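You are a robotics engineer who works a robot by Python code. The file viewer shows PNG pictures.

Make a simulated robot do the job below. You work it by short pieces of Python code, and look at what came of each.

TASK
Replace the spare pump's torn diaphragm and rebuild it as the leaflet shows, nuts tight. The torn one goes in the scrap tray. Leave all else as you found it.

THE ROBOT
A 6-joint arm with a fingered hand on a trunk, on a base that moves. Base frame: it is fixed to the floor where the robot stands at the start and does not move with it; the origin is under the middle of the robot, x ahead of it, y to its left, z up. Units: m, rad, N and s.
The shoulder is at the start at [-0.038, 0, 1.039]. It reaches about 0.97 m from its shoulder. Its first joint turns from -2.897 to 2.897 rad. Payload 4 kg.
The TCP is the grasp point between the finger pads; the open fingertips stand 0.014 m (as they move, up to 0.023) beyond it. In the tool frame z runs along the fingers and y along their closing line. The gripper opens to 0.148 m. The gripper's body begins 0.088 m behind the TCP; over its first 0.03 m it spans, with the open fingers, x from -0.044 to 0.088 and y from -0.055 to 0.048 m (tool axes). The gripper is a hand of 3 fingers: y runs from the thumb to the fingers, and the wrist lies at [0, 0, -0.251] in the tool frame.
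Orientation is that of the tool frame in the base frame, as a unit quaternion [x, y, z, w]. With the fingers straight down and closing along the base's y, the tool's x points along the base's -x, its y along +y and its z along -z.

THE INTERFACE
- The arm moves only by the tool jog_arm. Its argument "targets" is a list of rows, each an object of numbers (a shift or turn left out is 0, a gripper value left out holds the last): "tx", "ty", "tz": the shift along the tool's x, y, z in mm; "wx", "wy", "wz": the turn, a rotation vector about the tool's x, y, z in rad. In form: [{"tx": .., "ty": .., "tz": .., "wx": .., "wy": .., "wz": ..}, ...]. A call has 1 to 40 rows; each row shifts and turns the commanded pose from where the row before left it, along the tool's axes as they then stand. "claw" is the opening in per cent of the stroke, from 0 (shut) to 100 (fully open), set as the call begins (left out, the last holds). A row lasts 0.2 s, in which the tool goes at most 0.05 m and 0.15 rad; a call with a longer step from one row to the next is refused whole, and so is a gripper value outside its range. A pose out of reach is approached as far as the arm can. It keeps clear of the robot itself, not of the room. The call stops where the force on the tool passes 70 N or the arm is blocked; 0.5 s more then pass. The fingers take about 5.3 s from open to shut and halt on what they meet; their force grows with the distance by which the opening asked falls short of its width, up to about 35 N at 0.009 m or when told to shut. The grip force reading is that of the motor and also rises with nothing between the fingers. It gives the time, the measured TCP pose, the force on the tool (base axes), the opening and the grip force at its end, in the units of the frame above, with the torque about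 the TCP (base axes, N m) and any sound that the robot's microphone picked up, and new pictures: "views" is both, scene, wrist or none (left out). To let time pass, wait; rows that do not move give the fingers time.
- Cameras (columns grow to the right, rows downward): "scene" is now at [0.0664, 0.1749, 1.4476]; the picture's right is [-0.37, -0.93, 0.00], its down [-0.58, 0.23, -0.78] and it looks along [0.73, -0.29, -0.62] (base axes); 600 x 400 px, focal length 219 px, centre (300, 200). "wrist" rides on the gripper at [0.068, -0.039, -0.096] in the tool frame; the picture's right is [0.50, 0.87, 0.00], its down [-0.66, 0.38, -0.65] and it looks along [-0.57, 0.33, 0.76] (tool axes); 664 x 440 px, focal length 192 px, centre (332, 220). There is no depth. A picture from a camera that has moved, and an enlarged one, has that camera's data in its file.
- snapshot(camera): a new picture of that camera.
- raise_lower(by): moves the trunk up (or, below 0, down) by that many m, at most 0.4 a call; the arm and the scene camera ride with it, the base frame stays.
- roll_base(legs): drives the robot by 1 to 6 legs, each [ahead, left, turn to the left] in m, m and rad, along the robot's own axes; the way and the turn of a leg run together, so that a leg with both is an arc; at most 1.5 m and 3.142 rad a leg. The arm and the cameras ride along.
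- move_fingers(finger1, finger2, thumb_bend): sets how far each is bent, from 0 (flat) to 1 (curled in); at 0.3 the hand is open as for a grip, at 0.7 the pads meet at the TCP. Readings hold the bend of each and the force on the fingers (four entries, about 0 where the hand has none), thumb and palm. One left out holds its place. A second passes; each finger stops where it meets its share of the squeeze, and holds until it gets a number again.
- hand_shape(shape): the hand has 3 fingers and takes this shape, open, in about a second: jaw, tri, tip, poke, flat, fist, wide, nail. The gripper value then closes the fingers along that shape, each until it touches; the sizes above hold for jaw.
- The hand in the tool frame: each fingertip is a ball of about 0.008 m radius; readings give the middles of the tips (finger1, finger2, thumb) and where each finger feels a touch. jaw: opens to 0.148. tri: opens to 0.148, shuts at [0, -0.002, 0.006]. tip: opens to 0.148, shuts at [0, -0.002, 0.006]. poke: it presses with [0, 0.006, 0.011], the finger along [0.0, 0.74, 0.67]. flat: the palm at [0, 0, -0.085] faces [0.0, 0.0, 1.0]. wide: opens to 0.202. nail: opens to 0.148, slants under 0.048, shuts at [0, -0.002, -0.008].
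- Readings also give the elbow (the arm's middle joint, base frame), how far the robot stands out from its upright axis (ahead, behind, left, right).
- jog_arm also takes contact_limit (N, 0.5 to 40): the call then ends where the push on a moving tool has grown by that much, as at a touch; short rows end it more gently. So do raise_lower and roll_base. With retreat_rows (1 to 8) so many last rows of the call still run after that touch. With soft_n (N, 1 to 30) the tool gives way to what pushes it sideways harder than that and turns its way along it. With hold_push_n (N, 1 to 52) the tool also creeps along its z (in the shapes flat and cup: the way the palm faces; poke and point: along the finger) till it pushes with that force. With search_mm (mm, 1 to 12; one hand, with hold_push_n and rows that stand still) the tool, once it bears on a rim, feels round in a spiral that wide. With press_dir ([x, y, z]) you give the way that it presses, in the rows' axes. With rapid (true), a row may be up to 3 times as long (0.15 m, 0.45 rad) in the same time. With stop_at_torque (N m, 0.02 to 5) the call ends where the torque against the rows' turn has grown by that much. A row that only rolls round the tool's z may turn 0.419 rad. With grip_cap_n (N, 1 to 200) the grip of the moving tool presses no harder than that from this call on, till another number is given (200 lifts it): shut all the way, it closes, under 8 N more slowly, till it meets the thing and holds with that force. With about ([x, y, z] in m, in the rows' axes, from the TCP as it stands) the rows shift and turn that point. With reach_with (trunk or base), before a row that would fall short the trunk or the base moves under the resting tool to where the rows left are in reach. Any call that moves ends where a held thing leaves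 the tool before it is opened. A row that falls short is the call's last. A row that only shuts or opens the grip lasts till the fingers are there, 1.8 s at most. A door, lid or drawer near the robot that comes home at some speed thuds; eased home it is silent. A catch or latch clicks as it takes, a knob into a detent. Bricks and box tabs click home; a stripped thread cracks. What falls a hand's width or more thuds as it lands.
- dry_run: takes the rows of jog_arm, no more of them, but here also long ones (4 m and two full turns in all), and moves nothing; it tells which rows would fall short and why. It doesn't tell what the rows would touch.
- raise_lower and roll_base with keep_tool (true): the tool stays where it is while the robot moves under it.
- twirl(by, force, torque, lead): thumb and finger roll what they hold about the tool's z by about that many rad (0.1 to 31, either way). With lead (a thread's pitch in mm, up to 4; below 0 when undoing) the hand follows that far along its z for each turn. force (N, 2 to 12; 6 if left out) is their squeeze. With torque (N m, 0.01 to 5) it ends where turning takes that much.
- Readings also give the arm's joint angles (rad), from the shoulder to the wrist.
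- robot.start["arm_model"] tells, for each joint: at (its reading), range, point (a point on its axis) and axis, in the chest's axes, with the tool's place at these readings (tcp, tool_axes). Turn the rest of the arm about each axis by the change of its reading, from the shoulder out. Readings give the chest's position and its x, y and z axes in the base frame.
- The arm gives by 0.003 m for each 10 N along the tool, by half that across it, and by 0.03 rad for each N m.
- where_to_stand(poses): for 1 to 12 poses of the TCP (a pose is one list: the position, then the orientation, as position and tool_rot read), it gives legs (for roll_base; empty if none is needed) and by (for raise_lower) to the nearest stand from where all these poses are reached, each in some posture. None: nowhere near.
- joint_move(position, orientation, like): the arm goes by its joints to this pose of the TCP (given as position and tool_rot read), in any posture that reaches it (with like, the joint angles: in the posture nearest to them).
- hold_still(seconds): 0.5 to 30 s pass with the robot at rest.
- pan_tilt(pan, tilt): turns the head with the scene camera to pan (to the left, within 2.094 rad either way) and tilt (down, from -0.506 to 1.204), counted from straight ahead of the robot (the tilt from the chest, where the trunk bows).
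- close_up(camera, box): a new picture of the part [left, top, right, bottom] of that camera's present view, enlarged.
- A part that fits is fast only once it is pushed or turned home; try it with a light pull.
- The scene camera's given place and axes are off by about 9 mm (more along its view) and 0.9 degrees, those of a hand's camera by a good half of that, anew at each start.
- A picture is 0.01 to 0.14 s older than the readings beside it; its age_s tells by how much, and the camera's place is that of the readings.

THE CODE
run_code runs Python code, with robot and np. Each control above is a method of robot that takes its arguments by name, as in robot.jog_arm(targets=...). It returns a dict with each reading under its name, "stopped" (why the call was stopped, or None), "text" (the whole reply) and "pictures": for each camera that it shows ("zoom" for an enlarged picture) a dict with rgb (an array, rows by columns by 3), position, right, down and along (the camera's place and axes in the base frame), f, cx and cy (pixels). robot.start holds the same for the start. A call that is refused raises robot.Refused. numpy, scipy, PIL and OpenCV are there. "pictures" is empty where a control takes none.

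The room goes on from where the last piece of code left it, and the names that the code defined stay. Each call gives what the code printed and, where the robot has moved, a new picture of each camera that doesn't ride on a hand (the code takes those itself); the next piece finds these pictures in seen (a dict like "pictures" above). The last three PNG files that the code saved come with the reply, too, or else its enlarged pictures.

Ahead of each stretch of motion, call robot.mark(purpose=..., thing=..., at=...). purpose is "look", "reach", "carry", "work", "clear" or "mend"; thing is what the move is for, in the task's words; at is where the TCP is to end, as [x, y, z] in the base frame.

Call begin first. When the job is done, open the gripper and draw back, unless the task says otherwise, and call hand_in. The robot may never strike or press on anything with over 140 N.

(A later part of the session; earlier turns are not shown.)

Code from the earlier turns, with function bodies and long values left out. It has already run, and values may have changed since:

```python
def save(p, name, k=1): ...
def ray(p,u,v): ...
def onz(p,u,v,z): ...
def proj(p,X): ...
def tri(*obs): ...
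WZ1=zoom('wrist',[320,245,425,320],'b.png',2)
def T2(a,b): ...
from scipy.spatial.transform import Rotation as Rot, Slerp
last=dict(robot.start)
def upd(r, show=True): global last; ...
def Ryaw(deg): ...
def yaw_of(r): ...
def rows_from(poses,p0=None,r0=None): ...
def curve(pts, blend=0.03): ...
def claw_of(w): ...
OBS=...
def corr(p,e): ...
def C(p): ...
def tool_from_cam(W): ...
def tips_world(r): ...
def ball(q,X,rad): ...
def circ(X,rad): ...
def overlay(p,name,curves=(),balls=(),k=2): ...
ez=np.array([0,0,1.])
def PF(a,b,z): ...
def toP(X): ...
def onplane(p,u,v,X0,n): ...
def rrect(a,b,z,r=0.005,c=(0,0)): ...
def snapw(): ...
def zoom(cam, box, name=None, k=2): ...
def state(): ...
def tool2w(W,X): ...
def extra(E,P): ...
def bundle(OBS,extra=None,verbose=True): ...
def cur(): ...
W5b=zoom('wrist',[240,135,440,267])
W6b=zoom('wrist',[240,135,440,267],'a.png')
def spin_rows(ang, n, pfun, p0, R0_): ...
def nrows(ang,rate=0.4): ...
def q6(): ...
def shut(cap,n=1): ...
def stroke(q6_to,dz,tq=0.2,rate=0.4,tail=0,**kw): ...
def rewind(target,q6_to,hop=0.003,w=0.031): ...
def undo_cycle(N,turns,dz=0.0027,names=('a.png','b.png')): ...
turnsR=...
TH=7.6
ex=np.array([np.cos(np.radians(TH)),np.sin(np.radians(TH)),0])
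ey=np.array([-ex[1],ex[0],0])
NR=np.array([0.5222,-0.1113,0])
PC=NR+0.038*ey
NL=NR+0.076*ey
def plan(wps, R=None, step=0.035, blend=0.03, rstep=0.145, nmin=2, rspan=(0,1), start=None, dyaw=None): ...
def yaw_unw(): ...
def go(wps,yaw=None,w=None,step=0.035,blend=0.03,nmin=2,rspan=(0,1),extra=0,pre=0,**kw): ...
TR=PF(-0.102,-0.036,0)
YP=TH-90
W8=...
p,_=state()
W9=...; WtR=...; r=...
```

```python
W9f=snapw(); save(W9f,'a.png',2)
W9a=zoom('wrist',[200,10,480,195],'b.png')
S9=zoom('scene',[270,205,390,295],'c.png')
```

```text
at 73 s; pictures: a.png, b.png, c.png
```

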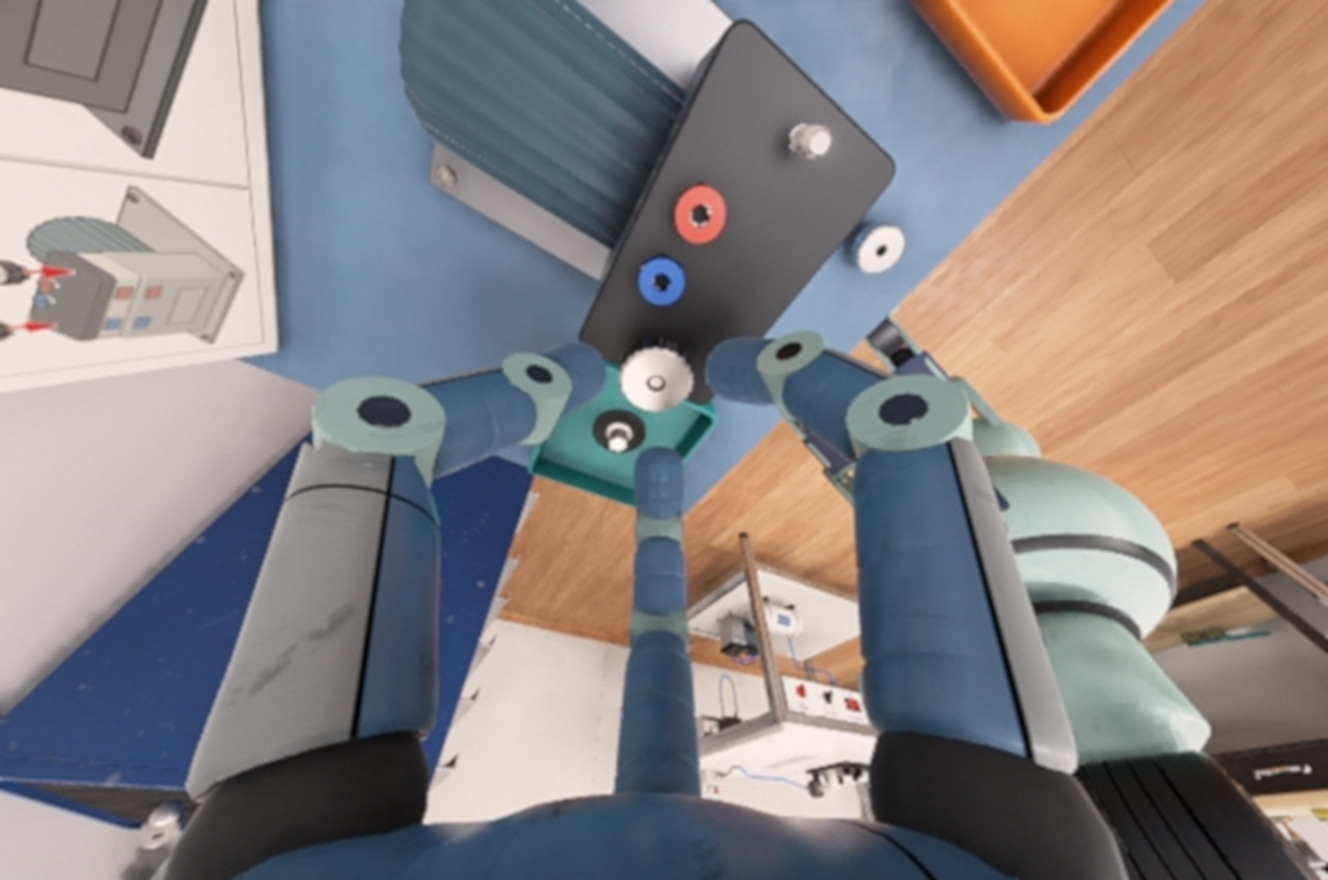

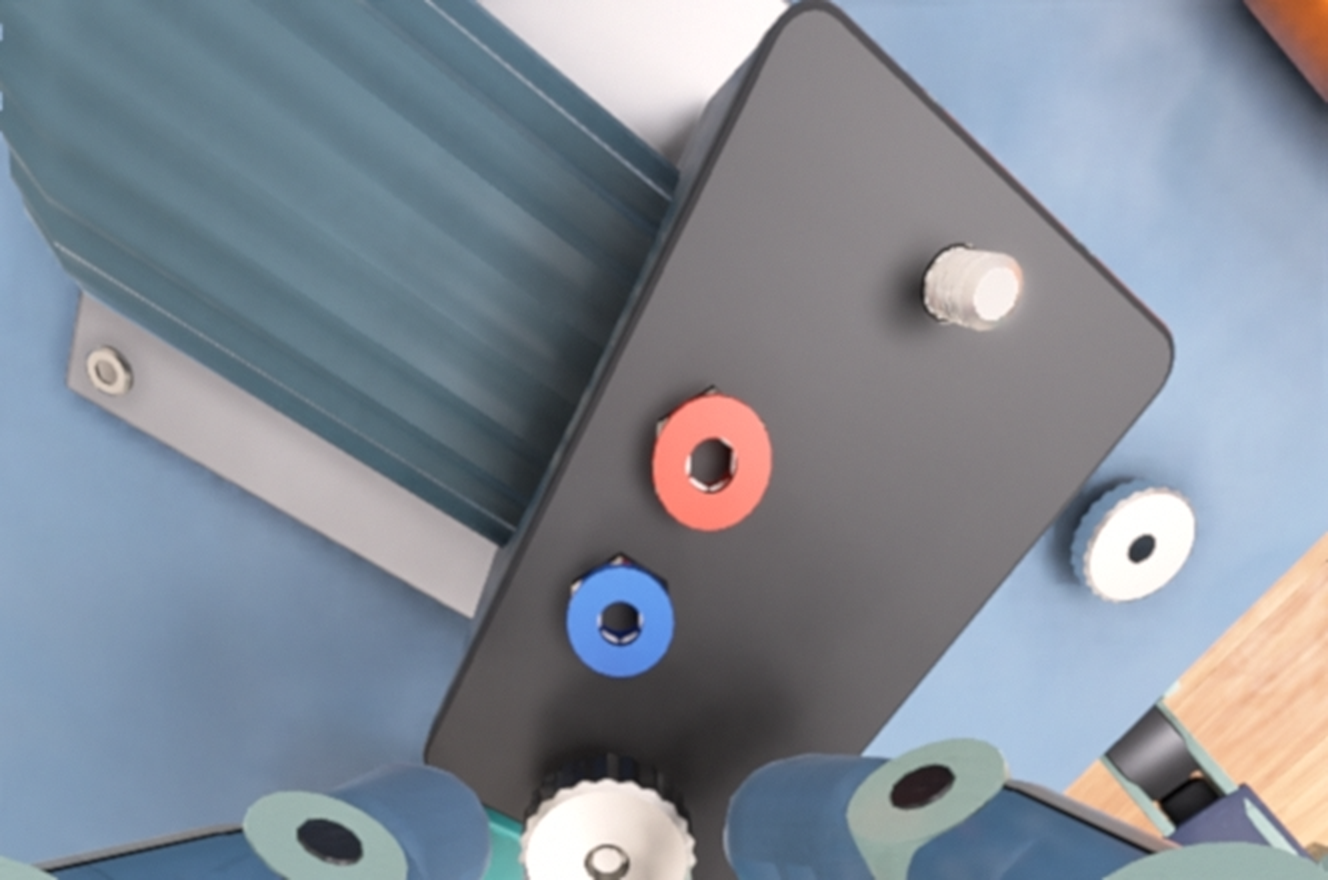

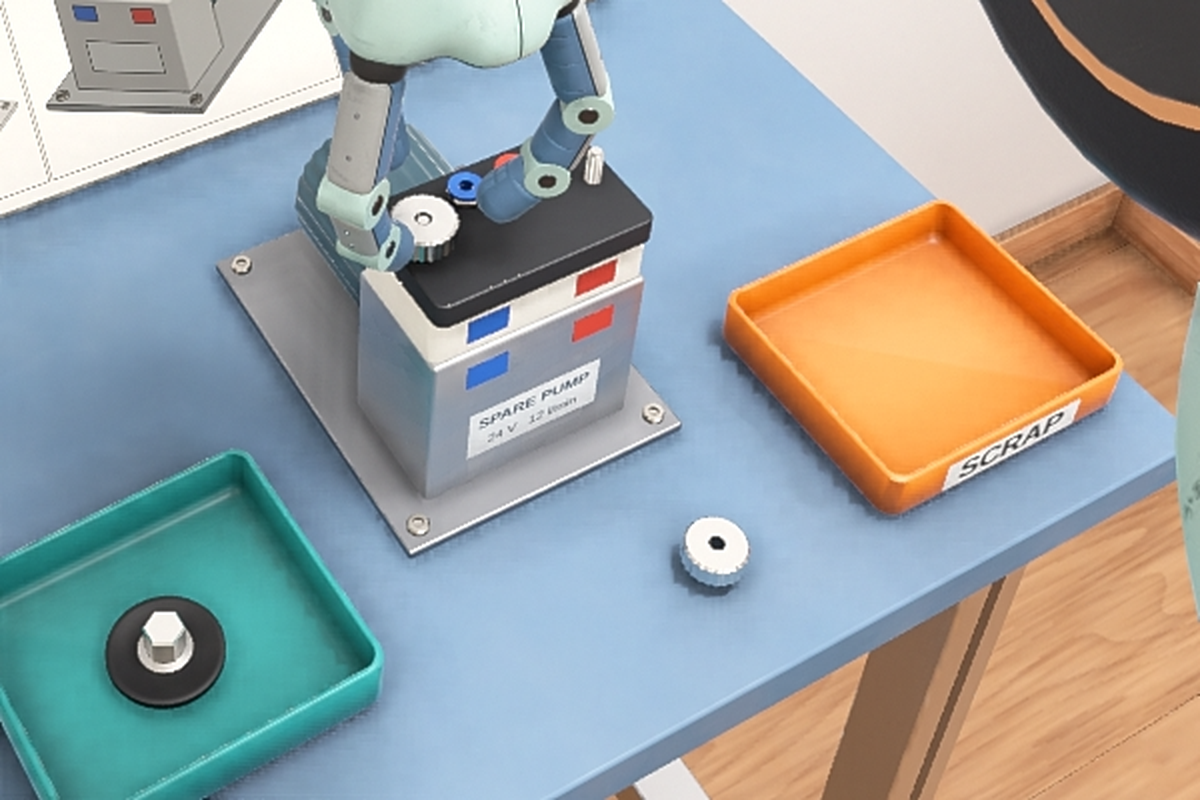

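```python
OBS['nutL']+= [(W9,584,379),(S9,424,218)]
OBS['portB']+=[(W9,603,43),(W9a,620,623),(W6b,1044,101)]
OBS['portR']+=[(W9a,711,465),(W5b,780,190)]
OBS['dia']+=[(W9,458,582),(S9,164,627)]
OBS['scFL']+=[(W8,1039,230),(S9,418,523)]
OBS['scFR']+=[(W8,765,480),(S9,654,412)]
OBS['cFR']+=[(W8,739,477)]
OBS['scBR']+=[(W5b,1203,203)]
OBS['scBL']+=[(W9a,106,371),(S9,241,263)]
OBS['tabNutR']=[(WtR,639,496),(W9a,1141,548),(S9,717,543)]
OBS['studR']=[(W9a,996,293),(S9,596,150)]
OBS['cFL']=[(W8,1046,179),(S9,411,551),(WZ1,860,241)]
OBS['bTL']=[(W8,1229,485),(S9,468,370),(WZ1,776,536)]
OBS['bBR']=[(W8,1063,492),(S9,507,373),(WZ1,695,469)]
import time; t0=time.time()
E,PT=bundle(OBS,extra); print(time.time()-t0)
```

```text
nutR [ 0.5229 -0.1114  0.9366] [[0.3, -0.1], [-0.2, 0.2], [-0.2, -0.0], [-0.0, 0.3], [-0.2, 0.4], [-0.0, -0.3], [-0.1, 0.0]]
nutL [ 0.513  -0.0361  0.9367] [[0.2, -0.4], [0.7, -0.2], [0.3, -0.3], [-0.2, 0.2], [0.1, -0.3], [-0.2, 0.1], [-0.1, 0.1]]
portB [ 0.5304 -0.0615  0.9276] [[-0.2, 0.2], [-0.2, -0.1], [-0.0, -0.2], [0.1, 0.2], [-0.1, 0.1], [-0.1, -0.2], [0.1, 0.1], [0.1, 0.0]]
portR [ 0.5332 -0.0823  0.9276] [[-0.1, 0.0], [-0.4, 0.1], [0.0, -0.4], [0.2, -0.1], [0.1, -0.3], [-0.1, -0.2], [0.0, 0.6], [0.7, -0.0], [0.0, 0.1]]
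scFR [ 0.4894 -0.134   0.8089] [[0.3, 0.1], [-0.1, 0.2], [-0.1, 0.2], [0.7, -0.5], [-0.0, 0.3]]
scBR [ 0.6403 -0.1139  0.809 ] [[0.1, -0.0], [-0.2, -0.0], [0.7, 0.2], [0.0, -0.1]]
scBL [ 0.6261 -0.003   0.809 ] [[-0.1, 0.2], [0.1, 0.2], [-0.1, 0.3], [0.1, 0.1]]
scFL [ 0.4746 -0.0228  0.8094] [[-0.4, -0.6], [0.1, -0.1], [-0.0, -0.0], [0.2, 0.2]]
cFR [ 0.4822 -0.1431  0.8051] [[-0.6, -0.8], [-0.1, -0.2], [-0.4, -0.2], [-0.3, 0.1]]
cBR [ 0.65   -0.1215  0.8038] [[0.0, -0.2], [-0.3, 0.1], [0.9, -0.1]]
tFR [ 0.4029 -0.3412  0.7992] [[0.4, 0.5], [-0.0, 0.2], [0.4, -0.3], [-0.0, -0.1]]
rTL [ 0.4918 -0.0921  0.8798] [[0.1, 0.7], [0.2, 0.2], [0.2, 0.2]]
rTR [ 0.4943 -0.1101  0.8795] [[-0.3, -0.2], [-0.0, -0.1], [-0.2, 0.0]]
lfL [ 0.7437 -0.1373  0.8406] [[0.0, 0.2], [0.3, 0.3], [0.1, -0.1], [0.3, 0.0], [0.4, 0.3]]
lfR [ 0.7496 -0.1833  0.8405] [[0.1, -0.0], [0.2, -0.2], [0.2, 0.1]]
lfB [ 0.7504 -0.1534  0.8477] [[-0.1, 0.1], [0.2, -0.2], [0.3, 0.4]]
lfRd [ 0.7521 -0.1662  0.8476] [[0.1, -0.0], [0.2, -0.2], [0.2, 0.0]]
lfC [ 0.7379 -0.2463  0.8055] [[-0.1, -0.6], [-0.7, 0.5], [-0.5, -0.1], [-0.8, -0.4]]
dia [0.4584 0.0846 0.8233] [[0.0, 0.3], [0.1, 0.3], [-0.0, 0.2], [-0.1, -0.3], [0.0, 0.1]]
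tabNutR [ 0.4213 -0.1226  0.8175] [[-0.0, -0.0], [-0.0, -0.0], [-0.2, -0.2]]
studR [ 0.5229 -0.1114  0.9359] [[-0.1, 0.0], [0.3, -0.1]]
cFL [ 0.4657 -0.0158  0.806 ] [[-0.3, 0.0], [-0.2, 0.9], [-0.1, 0.6]]
bTL [ 0.4855 -0.0447  0.8798] [[0.2, 0.1], [0.2, -0.5], [-0.1, -0.7]]
bBR [ 0.4879 -0.0622  0.8679] [[-0.3, 0.1], [-0.5, -0.6], [0.4, -0.1]]
[[ 0.1493 -0.3887  1.1327 -0.0843  0.2808  0.0569 -0.7877  0.0854  0.2097]
 [ 0.3742 -0.0623  0.9171 -0.4015 -0.1655 -0.0182  0.1718 -0.3804 -0.0266]
 [ 0.3743 -0.0621  0.9265 -0.294   0.0523  0.1881 -0.0696 -0.3266 -0.1349]
 [ 0.4466 -0.0813  1.092  -0.8261 -0.1227 -0.3246 -0.0159  0.0605 -0.186 ]
 [ 0.47   -0.0534  1.0351  0.9749  0.2688 -0.1547 -0.1873  0.7059  0.3178]
 [ 0.5034 -0.0345  1.0348  0.1618  0.4206  0.0691 -0.0632  0.3287 -0.0968]
 [ 0.5501 -0.0352  1.0653  0.0943 -0.6824  0.2601  0.4496  0.072  -0.032 ]
 [ 0.5612 -0.0961  1.051   0.2201  0.1249 -0.0231  0.1235 -0.5083 -0.0232]
 [ 0.5787 -0.0566  1.0349  0.0867 -0.2526 -0.0021  0.264  -0.271   0.2439]]
cost 39.480535611960825 scene [-0.0044 -0.0057 -0.0014 -0.0074  0.0058 -0.0095] wrist [ 0.002   0.0023  0.0057 -0.0026  0.0025  0.0066] [0.0003 0.001  0.0011 0.0011 0.0014 0.0015] sd pt0 [0.0003 0.0003 0.0014]
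3.7037909030914307
at 73 s; pictures: none, as the robot has not moved
```

```python
NR=np.array([0.5228,-0.1114,0]); NL=np.array([0.5129,-0.0361,0]); PC=(NR+NL)/2
TH=7.52; ex=np.array([np.cos(np.radians(TH)),np.sin(np.radians(TH)),0]); ey=np.array([-ex[1],ex[0],0]); YP=TH-90
r=go([NL+[0,0,0.9392]],-261,w=0.031,step=0.005,contact_limit=6); state()
zoom('wrist',[290,175,370,228],'a.png',1)
assert not r['stopped']
robot.mark(purpose='work',thing='left nut',at=[float(NL[0]),float(NL[1]),0.945])
r=shut(14); print(r.get('touch'))
zoom('wrist',[290,175,370,228],'b.png',1)
assert r['grip_force']>4 and abs(r['grip_width']-0.022)<0.004 and np.linalg.norm(r['force'])<8
p0,R=cur(); ang=-2.92-q6()+0.15
rows=[dict(wz=-0.05),dict(wz=-0.10)]+spin_rows(ang,nrows(ang),lambda e:p0+ez*0.0015*e,p0,R)
r=upd(robot.jog_arm(targets=rows,stop_at_torque=0.2))
zoom('wrist',[290,175,370,228],'c.png',1);
```

```text
t 74.0 stop None pos [ 0.5127 -0.0372  0.9398] yaw 98.8 tilt [-0.09  0.07] F [-0.1, 0.4, -0.4] M [-0.01, 0.01, 0.01] w 0.0296 gf 0.1 ff [0.1, 0.0, 0.0, 0.0, 0.0, 0.0] q6 2.911
cam-tcp [ 0.5134 -0.036   0.9397] [98.7788 -0.0105  0.1142]
t 75.0 stop None pos [ 0.5131 -0.0368  0.9393] yaw 98.9 tilt [-0.09  0.07] F [0.7, 0.4, 0.5] M [0.01, 0.01, 0.02] w 0.0203 gf 10.1 ff [8.6, 9.0, 0.0, 0.0, 9.5, 0.0] q6 2.911
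[[0.0109, 0.0084, 0.0046], [-0.0118, 0.008, 0.0062], [0.0017, -0.0111, 0.0059]]
t 79.0 stop None pos [ 0.5135 -0.0375  0.9405] yaw 73.4 tilt [0.02 0.16] F [-0.8, 0.5, -3.7] M [0.0, 0.04, -0.03] w 0.0211 gf 14.0 ff [11.5, 11.6, 0.0, 0.0, 11.3, 0.0] q6 -2.932
at 79 s; pictures: scene, a.png, b.png, c.png
```

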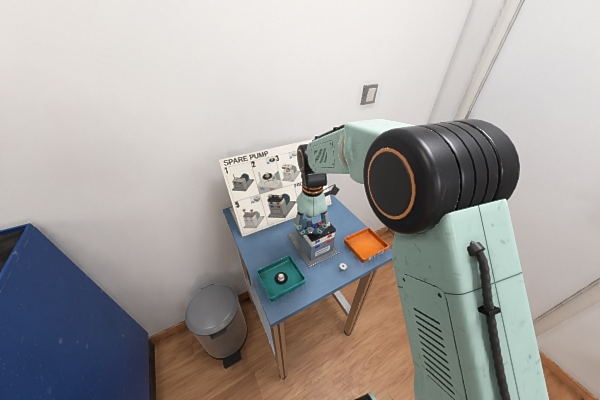

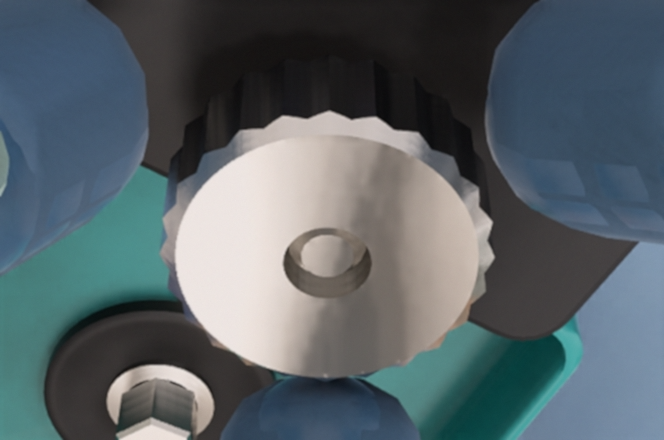

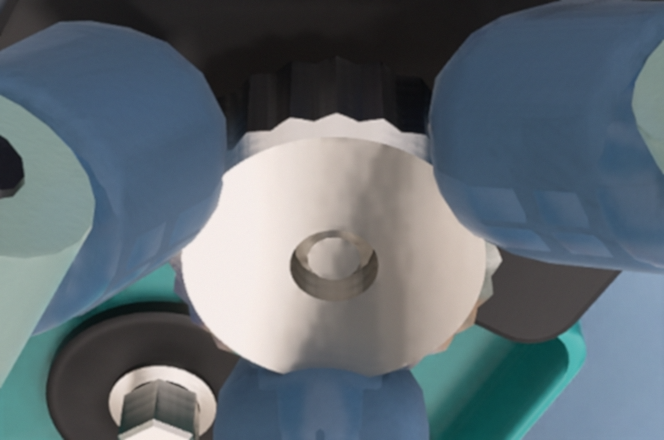

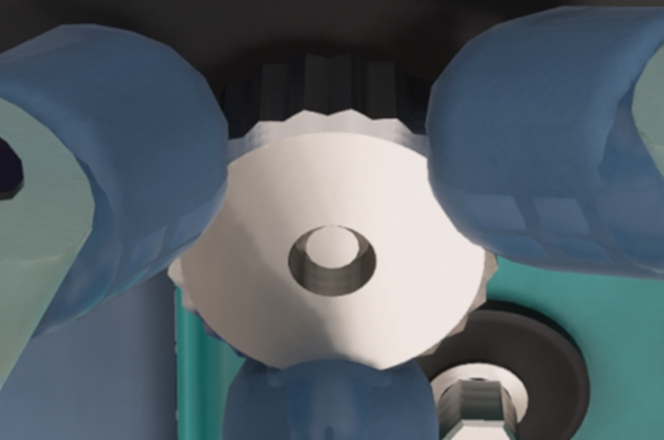

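```python
def undo_cycle(N,turns,dz=0.0027,names=('a.png','b.png')):
    r=rewind(N+[0,0,0.9385+0.001*turns-(0.0005 if turns>2 else 0)],2.92,hop=max(0,0.004-0.001*turns))
    r=shut(12)
    zoom('wrist',[290,175,370,228],names[0],1)
    assert r['grip_force']>4 and abs(r['grip_width']-0.022)<0.004 and np.linalg.norm(r['force'])<8
    r=stroke(-2.92,dz,tail=3)
    state(); zoom('wrist',[290,175,370,228],names[1],1)
    return turns+5.84/2/np.pi
turnsL=5.84/2/np.pi
for i in range(4):
    turnsL=undo_cycle(NL,turnsL,dz=0.0015 if turnsL<2 else 0.0027); print('turns',turnsL)
    if (turnsL>3 and last['mean force'][2]>-1.8) or last['stopped']: break
zoom('scene',[285,200,350,243],'c.png',1);
```

```text
t 83.4 stop None pos [ 0.5119 -0.0367  0.9404] yaw 97.7 tilt [0.08 0.09] F [0.4, 1.4, -0.2] M [-0.01, -0.01, 0.02] w 0.0301 gf 0.1 ff [0.0, 0.1, 0.1, 0.0, 0.0, 0.0] q6 2.934
t 84.5 stop None pos [ 0.5122 -0.0364  0.94  ] yaw 97.9 tilt [ 0. -0.] F [0.8, -0.2, -0.3] M [-0.04, -0.02, 0.0] w 0.0203 gf 8.9 ff [8.4, 6.3, 0.1, 0.1, 9.3, 0.0] q6 2.929
t 88.4 stop None pos [ 0.5125 -0.0361  0.9419] yaw 73.0 tilt [ 0.39 -0.14] F [2.4, -1.3, 0.1] M [-0.01, -0.04, -0.02] w 0.0187 gf 11.7 ff [11.1, 9.0, 0.0, 0.1, 13.5, 0.0] q6 -2.92
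   mean F [2.21, -0.72, 0.09] touch [[0.0108, 0.0073, 0.0064], [-0.0104, 0.0048, 0.0049], [0.0013, -0.0122, 0.0066]] sound None
cam-tcp [ 0.5133 -0.0351  0.941 ] [72.9805 -0.0229 -0.3816]
turns 1.8589297353133376
t 92.9 stop None pos [ 0.5089 -0.036   0.9423] yaw 98.3 tilt [0.4  0.11] F [0.5, 0.4, -0.5] M [-0.02, 0.02, -0.04] w 0.0311 gf 0.1 ff [0.0, 0.1, 0.0, 0.0, 0.0, 0.0] q6 2.916
t 94.2 stop None pos [ 0.5091 -0.0358  0.9419] yaw 98.5 tilt [0.24 0.1 ] F [0.4, 0.2, -0.4] M [0.03, -0.04, 0.04] w 0.0202 gf 8.6 ff [7.9, 6.6, 0.0, 0.1, 9.0, 0.0] q6 2.913
t 98.1 stop None pos [ 0.511  -0.0363  0.9412] yaw 72.6 tilt [0.05 0.32] F [-1.9, 1.9, -0.2] M [-0.01, -0.02, -0.04] w 0.0209 gf 12.3 ff [11.6, 9.8, 0.1, 0.0, 11.9, 0.0] q6 -2.92
   mean F [-1.48, 2.47, 0.07] touch [[0.01, 0.0059, 0.0062], [-0.0103, 0.0056, 0.0048], [0.0013, -0.0139, 0.0057]] sound None
cam-tcp [ 0.5113 -0.0356  0.9417] [72.6631 -0.2741  0.0724]
turns 2.7883946029700066
t 102.6 stop None pos [ 0.5147 -0.0384  0.9409] yaw 97.9 tilt [0.23 0.26] F [0.1, 0.0, -0.1] M [-0.01, 0.0, -0.03] w 0.0306 gf 0.0 ff [0.0, 0.1, 0.0, 0.1, 0.0, 0.1] q6 2.922
t 103.9 stop None pos [ 0.5145 -0.0386  0.9406] yaw 98.1 tilt [0.16 0.01] F [-0.3, -1.2, -0.7] M [0.01, 0.03, 0.0] w 0.0212 gf 9.1 ff [7.5, 8.0, 0.1, 0.0, 6.4, 0.0] q6 2.918
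t 107.9 stop None pos [ 0.5122 -0.0372  0.9417] yaw 72.8 tilt [0.25 0.04] F [-0.6, 0.7, -3.3] M [-0.01, 0.02, -0.03] w 0.0212 gf 12.0 ff [10.4, 10.9, 0.0, 0.0, 8.8, 0.1] q6 -2.92
   mean F [-1.07, 0.14, -3.37] touch [[0.0102, 0.0069, 0.006], [-0.0124, 0.0059, 0.0062], [0.0016, -0.0111, 0.0052]] sound None
cam-tcp [ 0.5129 -0.0368  0.9427] [72.677  -0.1685 -0.2213]
turns 3.717859470626675
t 112.5 stop None pos [ 0.5124 -0.0375  0.9419] yaw 98.0 tilt [-0.01  0.16] F [-0.8, 0.6, 0.1] M [0.01, -0.03, 0.01] w 0.0315 gf 0.0 ff [0.0, 0.0, 0.0, 0.0, 0.1, 0.0] q6 2.918
t 113.6 stop None pos [ 0.5121 -0.0373  0.9416] yaw 98.2 tilt [-0.01  0.16] F [-0.6, -1.0, 0.6] M [0.01, 0.0, 0.02] w 0.021 gf 8.6 ff [7.1, 8.1, 0.1, 0.0, 7.6, 0.1] q6 2.918
t 117.5 stop None pos [ 0.5127 -0.0377  0.9458] yaw 72.6 tilt [0.34 0.11] F [0.8, 0.0, 0.0] M [-0.04, 0.04, 0.0] w 0.022 gf 11.6 ff [10.5, 11.9, 0.1, 0.1, 10.0, 0.0] q6 -2.918
   mean F [-0.16, 0.13, -0.41] touch [[0.0092, 0.0077, 0.0048], [-0.0111, 0.0052, 0.0057], [0.001, -0.0113, 0.0046]] sound None
cam-tcp [ 0.5126 -0.0369  0.9453] [72.5851 -0.2005 -0.2912]
turns 4.647324338283344
at 118 s; pictures: scene, a.png, b.png, c.png
```

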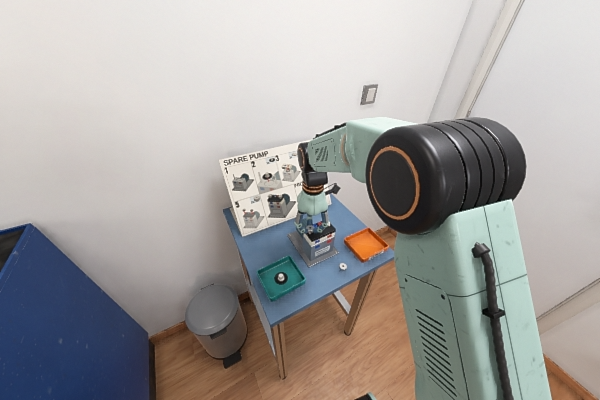

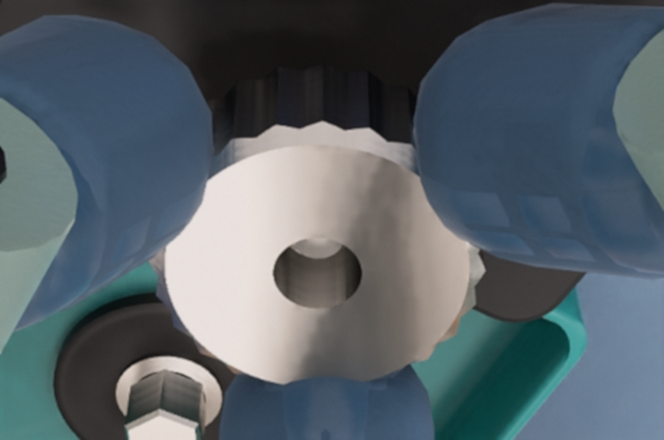

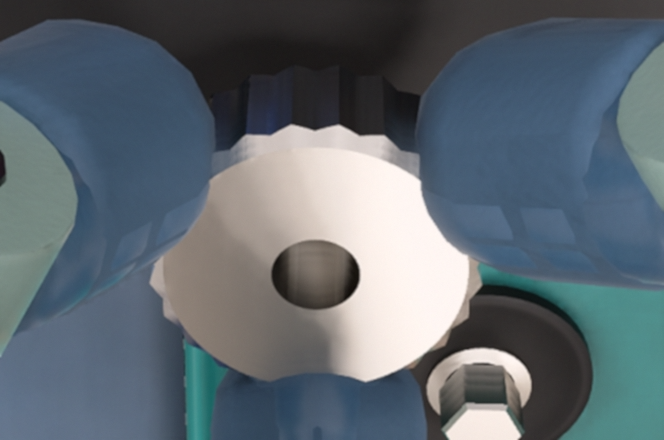

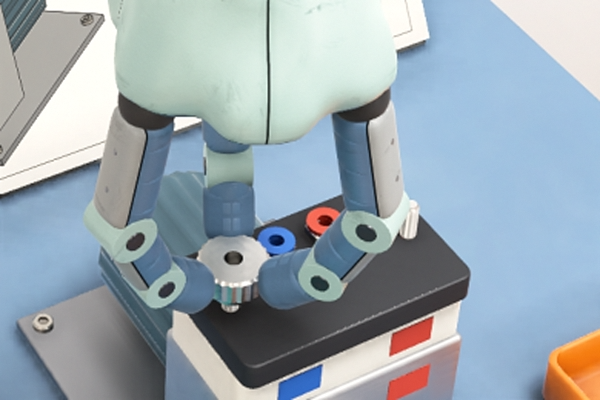

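```python
TL=PF(-0.102,0.036,0)
robot.mark(purpose='carry',thing='left nut',at=[float(TL[0]),float(TL[1]),0.819])
p,_=cur()
r=go([p+[0,0,0.014]],step=0.005,contact_limit=5)
assert not r['stopped']
r=go([NL+[0,0,0.975],TL+[0,0,0.975],TL+[0,0,0.828]],YP,blend=0.04)
assert not r['stopped']
r=go([TL+[0,0,0.8145]],step=0.002,contact_limit=2.5)
p,_=state()
assert r['stopped'] and p[2]<0.823
robot.mark(purpose='clear',thing='left nut',at=[float(x) for x in p])
r=upd(robot.jog_arm(targets=[dict(tx=0.)],claw=claw_of(0.036)))
WtL=zoom('wrist',[290,175,370,228],'a.png',1); pTL=cur()[0]
GH=PF(0.016,0,0)
robot.mark(purpose='reach',thing='pump head',at=[float(GH[0]),float(GH[1]),0.921])
r=go([TL+[0,0,0.98],GH+[0,0,0.98],GH+[0,0,0.955]],YP,w=0.098,blend=0.04)
state(); W10=snapw(); save(W10,'b.png',2); S10=zoom('scene',[270,205,390,295],'c.png')
```

```text
t 118.8 stop None pos [ 0.5127 -0.0374  0.9597] yaw 72.4 tilt [0.34 0.11] F [0.2, 0.0, -0.7] M [-0.02, 0.01, 0.01] w 0.0209 gf 8.4 ff [7.4, 7.0, 0.0, 0.0, 6.6, 0.1] q6 -2.916
t 123.4 stop None pos [ 0.4111 -0.0528  0.828 ] yaw -82.1 tilt [-0.16 -0.01] F [-0.3, 0.4, 0.4] M [-0.02, 0.01, -0.02] w 0.0212 gf 8.2 ff [7.1, 8.0, 0.1, 0.0, 6.9, 0.0] q6 -0.283
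t 125.5 stop stopped in row 8: the force on the tool changed by as much as was asked; the commanded pose now lies on the row's line, as far along as the tool got pos [ 0.4118 -0.0525  0.8189] yaw -82.1 tilt [-0.24 -0.1 ] F [0.0, -0.4, 1.7] M [-0.03, 0.02, -0.01] w 0.0216 gf 10.4 ff [9.8, 9.2, 0.0, 0.0, 8.8, 0.0] q6 -0.283
cam-tcp [ 0.4128 -0.0526  0.8188] [-82.1158  -0.0086  -0.231 ]
t 126.5 stop None pos [ 0.4118 -0.0525  0.8186] yaw -82.1 tilt [-0.24 -0.1 ] F [0.3, 0.5, 0.4] M [0.02, 0.01, -0.02] w 0.036 gf 0.1 ff [0.1, 0.1, 0.1, 0.0, 0.0, 0.0] q6 -0.284
t 129.3 stop None pos [ 0.5333 -0.0719  0.9561] yaw -82.6 tilt [0. 0.] F [-0.6, -0.5, 0.2] M [-0.01, 0.03, -0.02] w 0.0973 gf 0.0 ff [0.1, 0.0, 0.0, 0.0, 0.1, 0.1] q6 -0.272
cam-tcp [ 0.5339 -0.0716  0.9555] [-82.5937  -0.0624   0.0055]
at 129 s; pictures: scene, a.png, b.png, c.png
```

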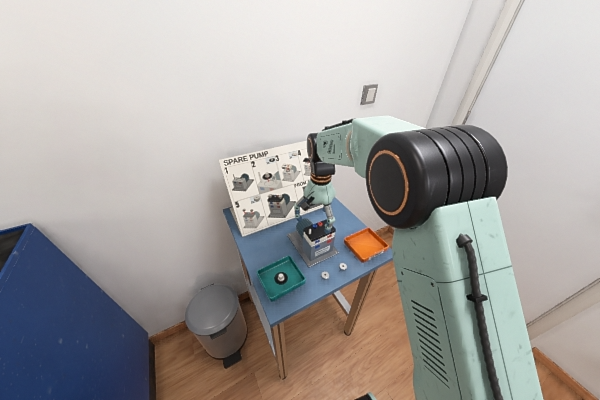

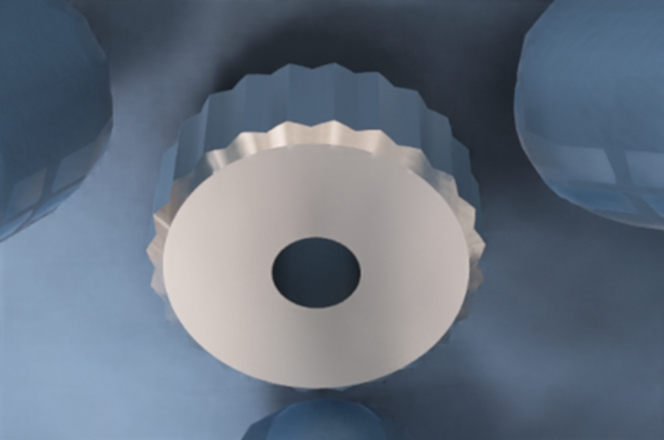

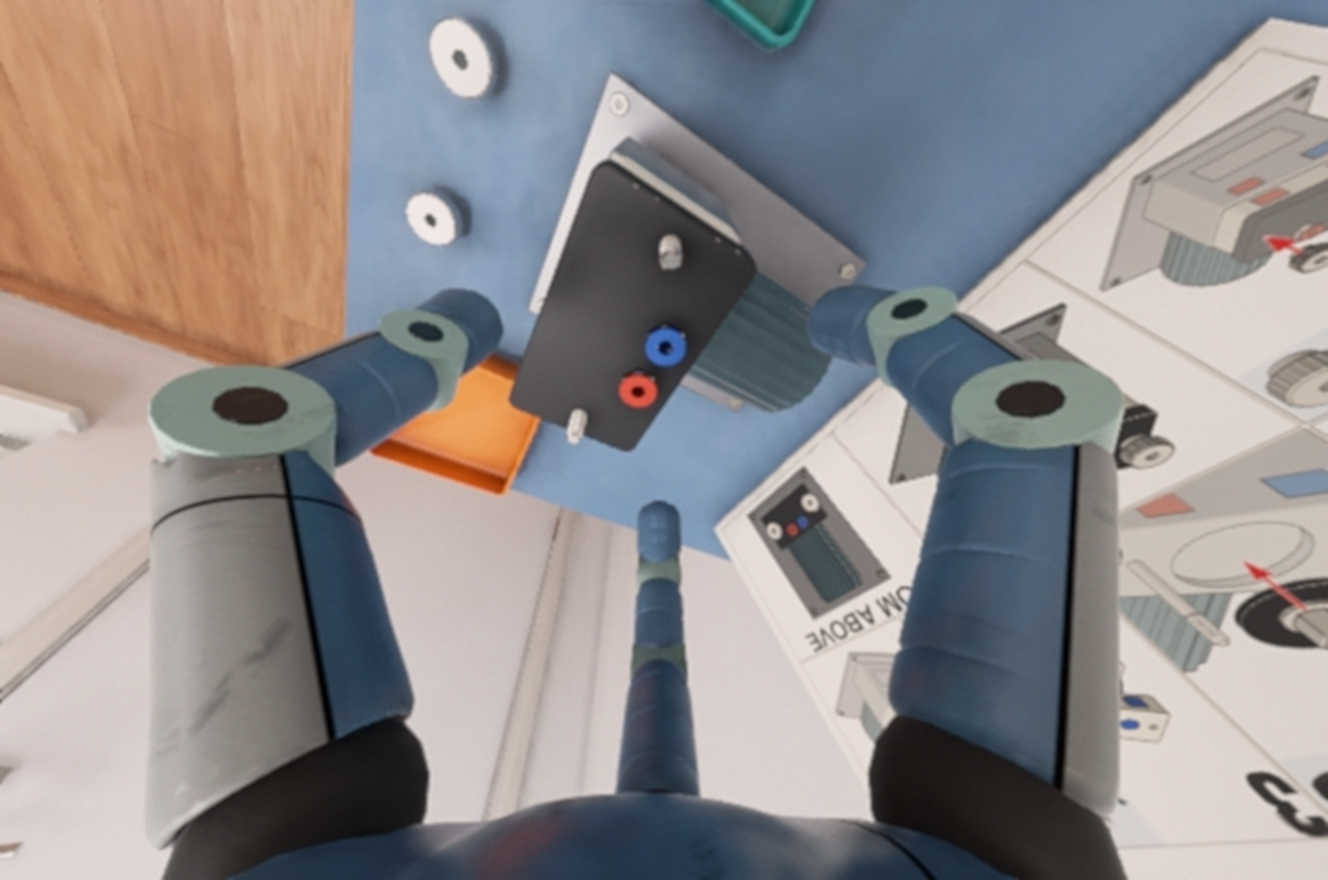

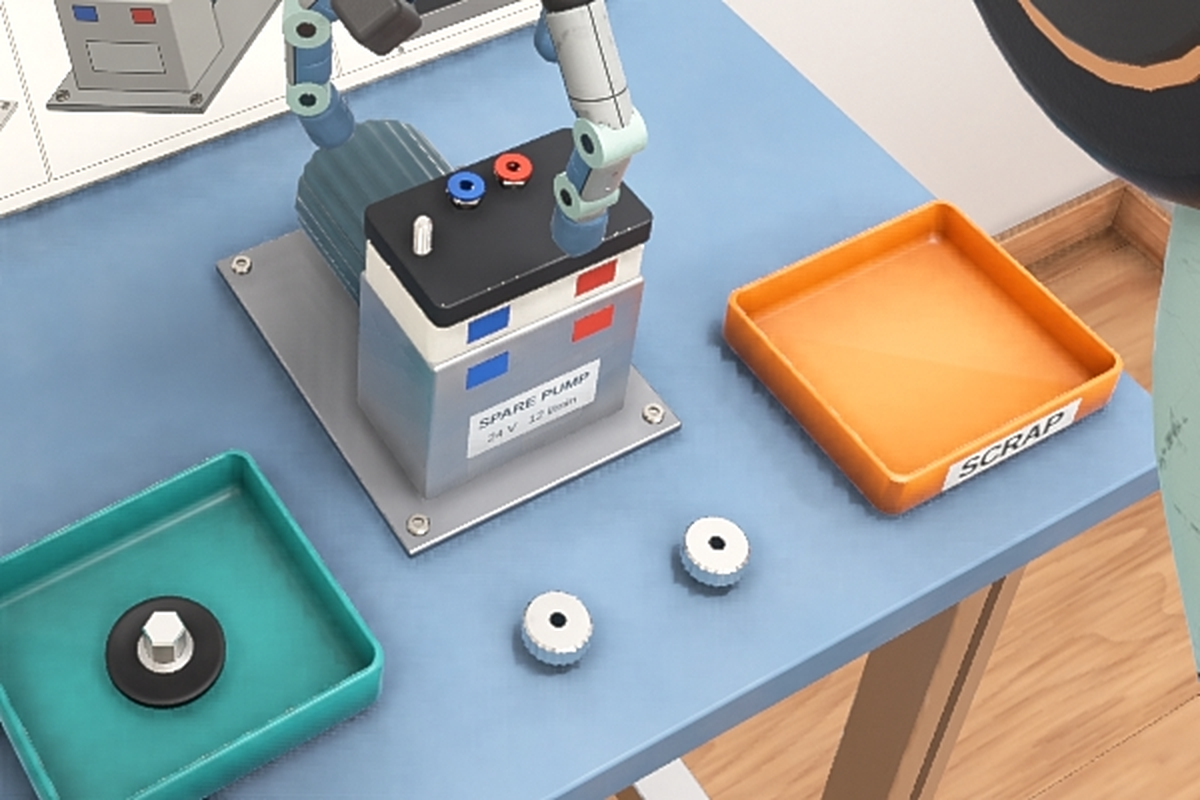

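```python
W10a=zoom('wrist',[190,0,450,172]); W10b=zoom('wrist',[230,100,430,232])
r=go([GH+[0,0,0.9228]],YP,step=0.005,contact_limit=5); state()
assert not r['stopped']
W11=zoom('wrist',[205,85,455,251],'a.png')
r=shut(12,2); state(); print(r['text'])
W12=zoom('wrist',[205,85,455,251],'b.png'); zoom('scene',[280,195,380,262],'c.png');
```

```text
t 131.6 stop None pos [ 0.5331 -0.0718  0.9227] yaw -82.6 tilt [ 0.01 -0.16] F [-0.3, 0.0, -0.2] M [-0.01, -0.04, 0.01] w 0.0973 gf 0.0 ff [0.1, 0.0, 0.0, 0.1, 0.0, 0.0] q6 -0.272
cam-tcp [ 0.5337 -0.0718  0.923 ] [-82.5852  -0.1442   0.0099]
t 134.2 stop None pos [ 0.5336 -0.0718  0.9226] yaw -82.6 tilt [ 0.09 -0.08] F [3.1, -0.2, -0.8] M [0.03, -0.03, -0.01] w 0.0663 gf 11.4 ff [7.7, 8.6, 0.0, 0.0, 14.3, 0.0] q6 -0.274
cam-tcp [ 0.5342 -0.0717  0.9229] [-82.5789  -0.0999   0.0637]
t: 134.2
position: [0.5336, -0.0718, 0.9226]
tool_rot: [0.66, 0.751, 0.0, 0.001]
force: [3.1, -0.2, -0.8]
mean force: [0.16, 0.02, 0.3]
moment: [0.03, -0.03, -0.01]
grip_width: 0.0663
grip_force: 11.4
shape: tip
bend: [0.59, 0.59, 0.47]
finger forces: [7.7, 8.6, 0.0, 0.0, 14.3, 0.0]
fingertips: [[0.0241, 0.0171, 0.0048], [-0.0229, 0.0171, 0.0053], [-0.0004, -0.0503, 0.0068]]
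touch: [[0.0239, 0.0119, 0.0052], [-0.023, 0.0117, 0.0048], [0.0, -0.0463, 0.0061]]
joint angles: [0.133, 0.469, 0.0, 1.445, 0.028, 1.044, -0.274]
elbow: [0.2177, -0.0279, 1.3115]
joints allow a turn about the tool's z of: [3.142, -2.618]
trunk travel left (down, up): [-0.19, 0.127]
robot x, y, heading: [0.0001, -0.0033, 0.001]
stands out: [0.585, 0.311, 0.359, 0.26]
chest position: [-0.0677, -0.0009, 1.0441]
chest axes: [[0.9832, 0.0, -0.1828], [0.0, 1.0, 0.0], [0.1828, 0.0, 0.9832]]
head pan, tilt: [-0.374, 0.67]
at 134 s; pictures: scene, a.png, b.png, c.png
```

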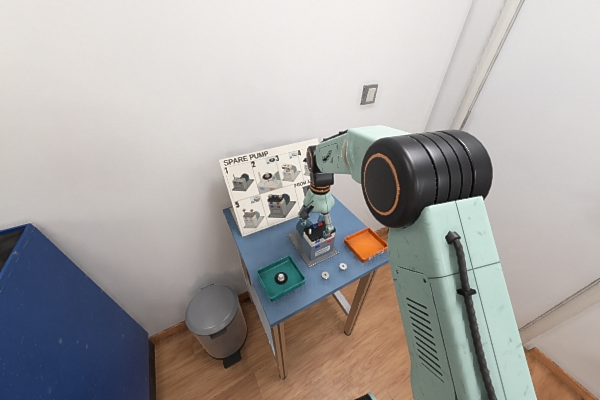

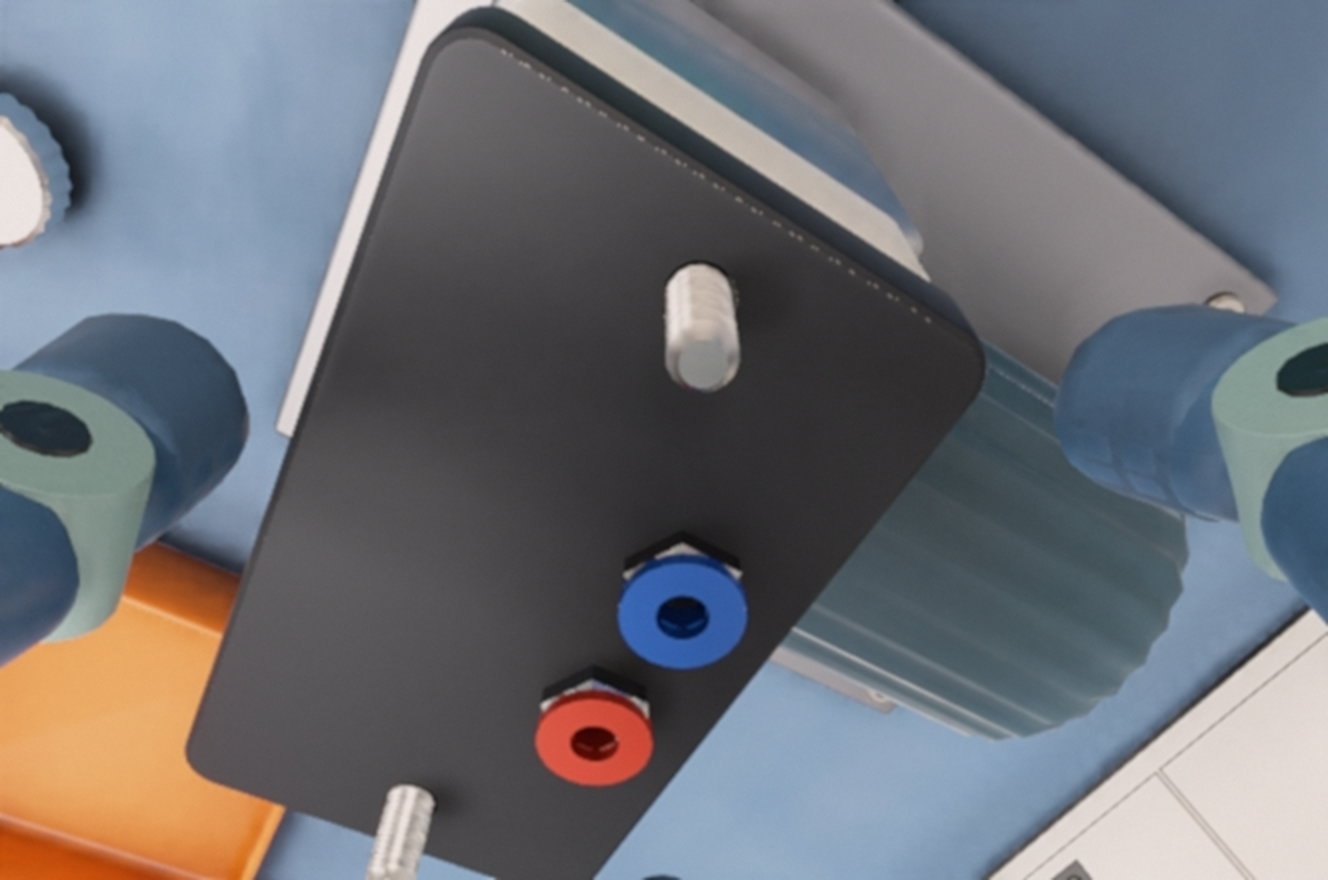

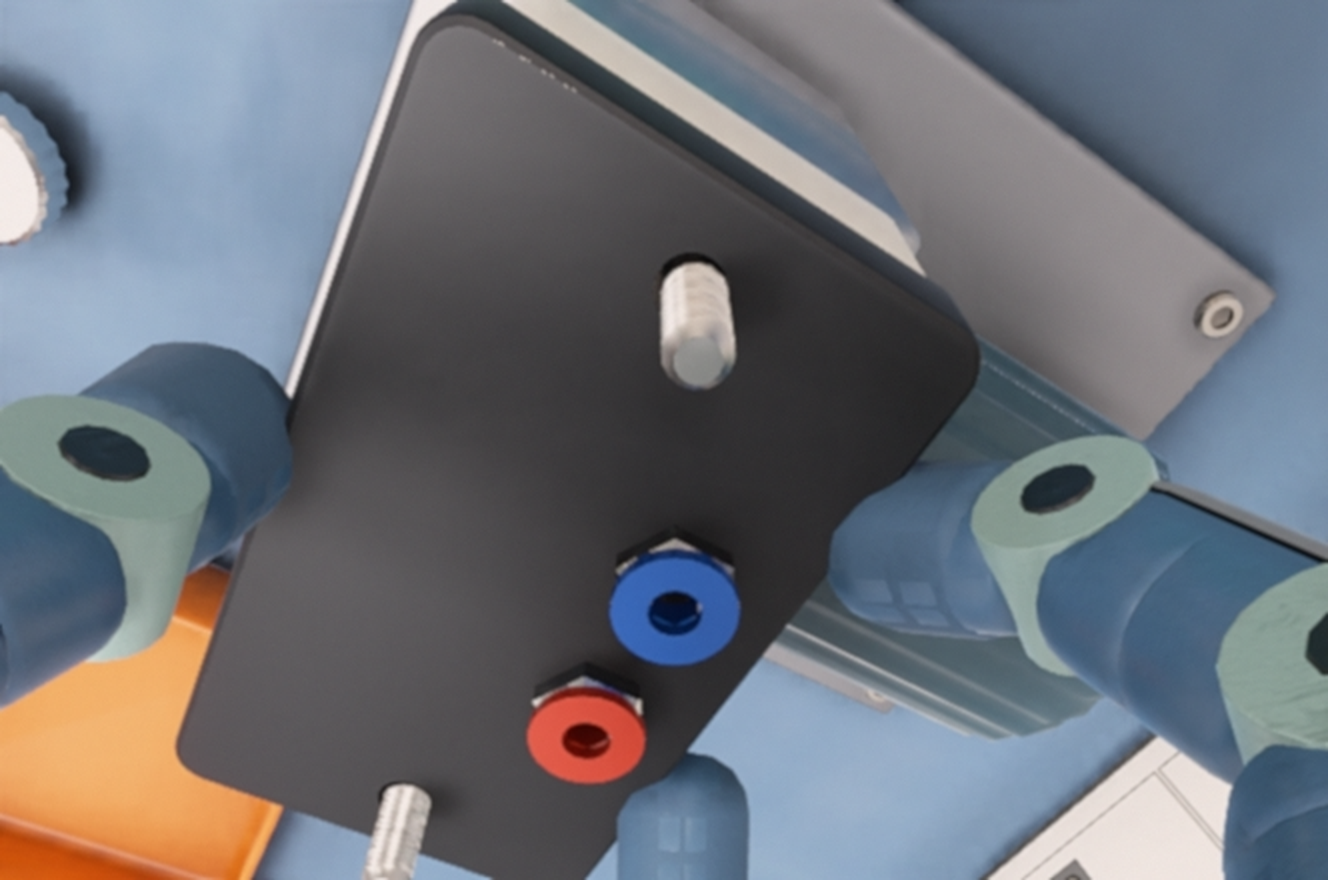

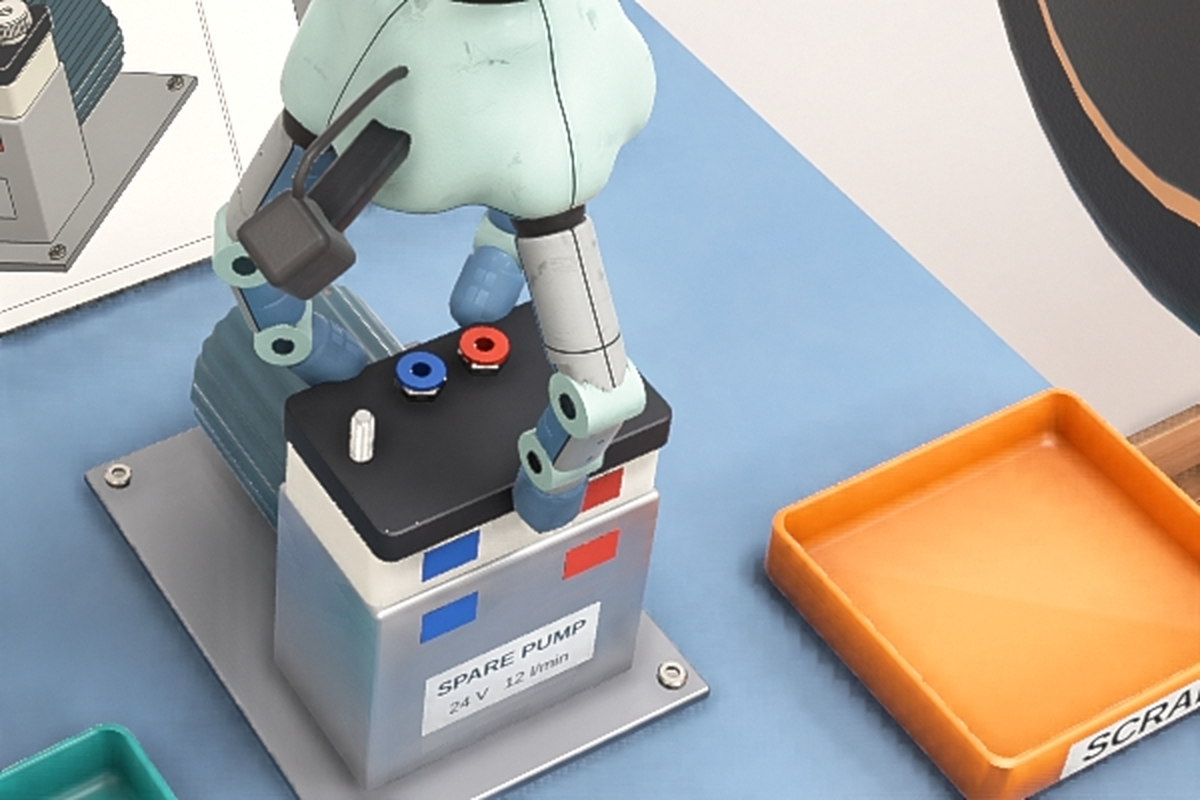

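```python
THd=PF(0.083,-0.165,0)
robot.mark(purpose='carry',thing='pump head',at=[float(THd[0]),float(THd[1]),0.816])
r=upd(robot.jog_arm(targets=[dict(tz=-2.),dict(tz=-4.)]+[dict(tz=-5.)]*5+[dict(tz=-3.)],contact_limit=8)); state()
W13=zoom('wrist',[205,85,455,251],'a.png'); zoom('scene',[280,195,380,262],'b.png');
print(r.get('touch'))
```

```text
t 136.3 stop None pos [ 0.5317 -0.0722  0.9575] yaw -82.6 tilt [ 0.09 -0.08] F [-0.2, -0.5, -0.4] M [0.02, -0.02, -0.01] w 0.0678 gf 12.3 ff [8.0, 8.7, 0.1, 0.1, 16.7, 0.0] q6 -0.272
cam-tcp [ 0.5332 -0.0716  0.9581] [-82.5992  -0.1425   0.1042]
[[0.025, 0.0097, 0.0046], [-0.0233, 0.0103, 0.0051], [0.0001, -0.0483, 0.0056]]
at 136 s; pictures: scene, a.png, b.png
```

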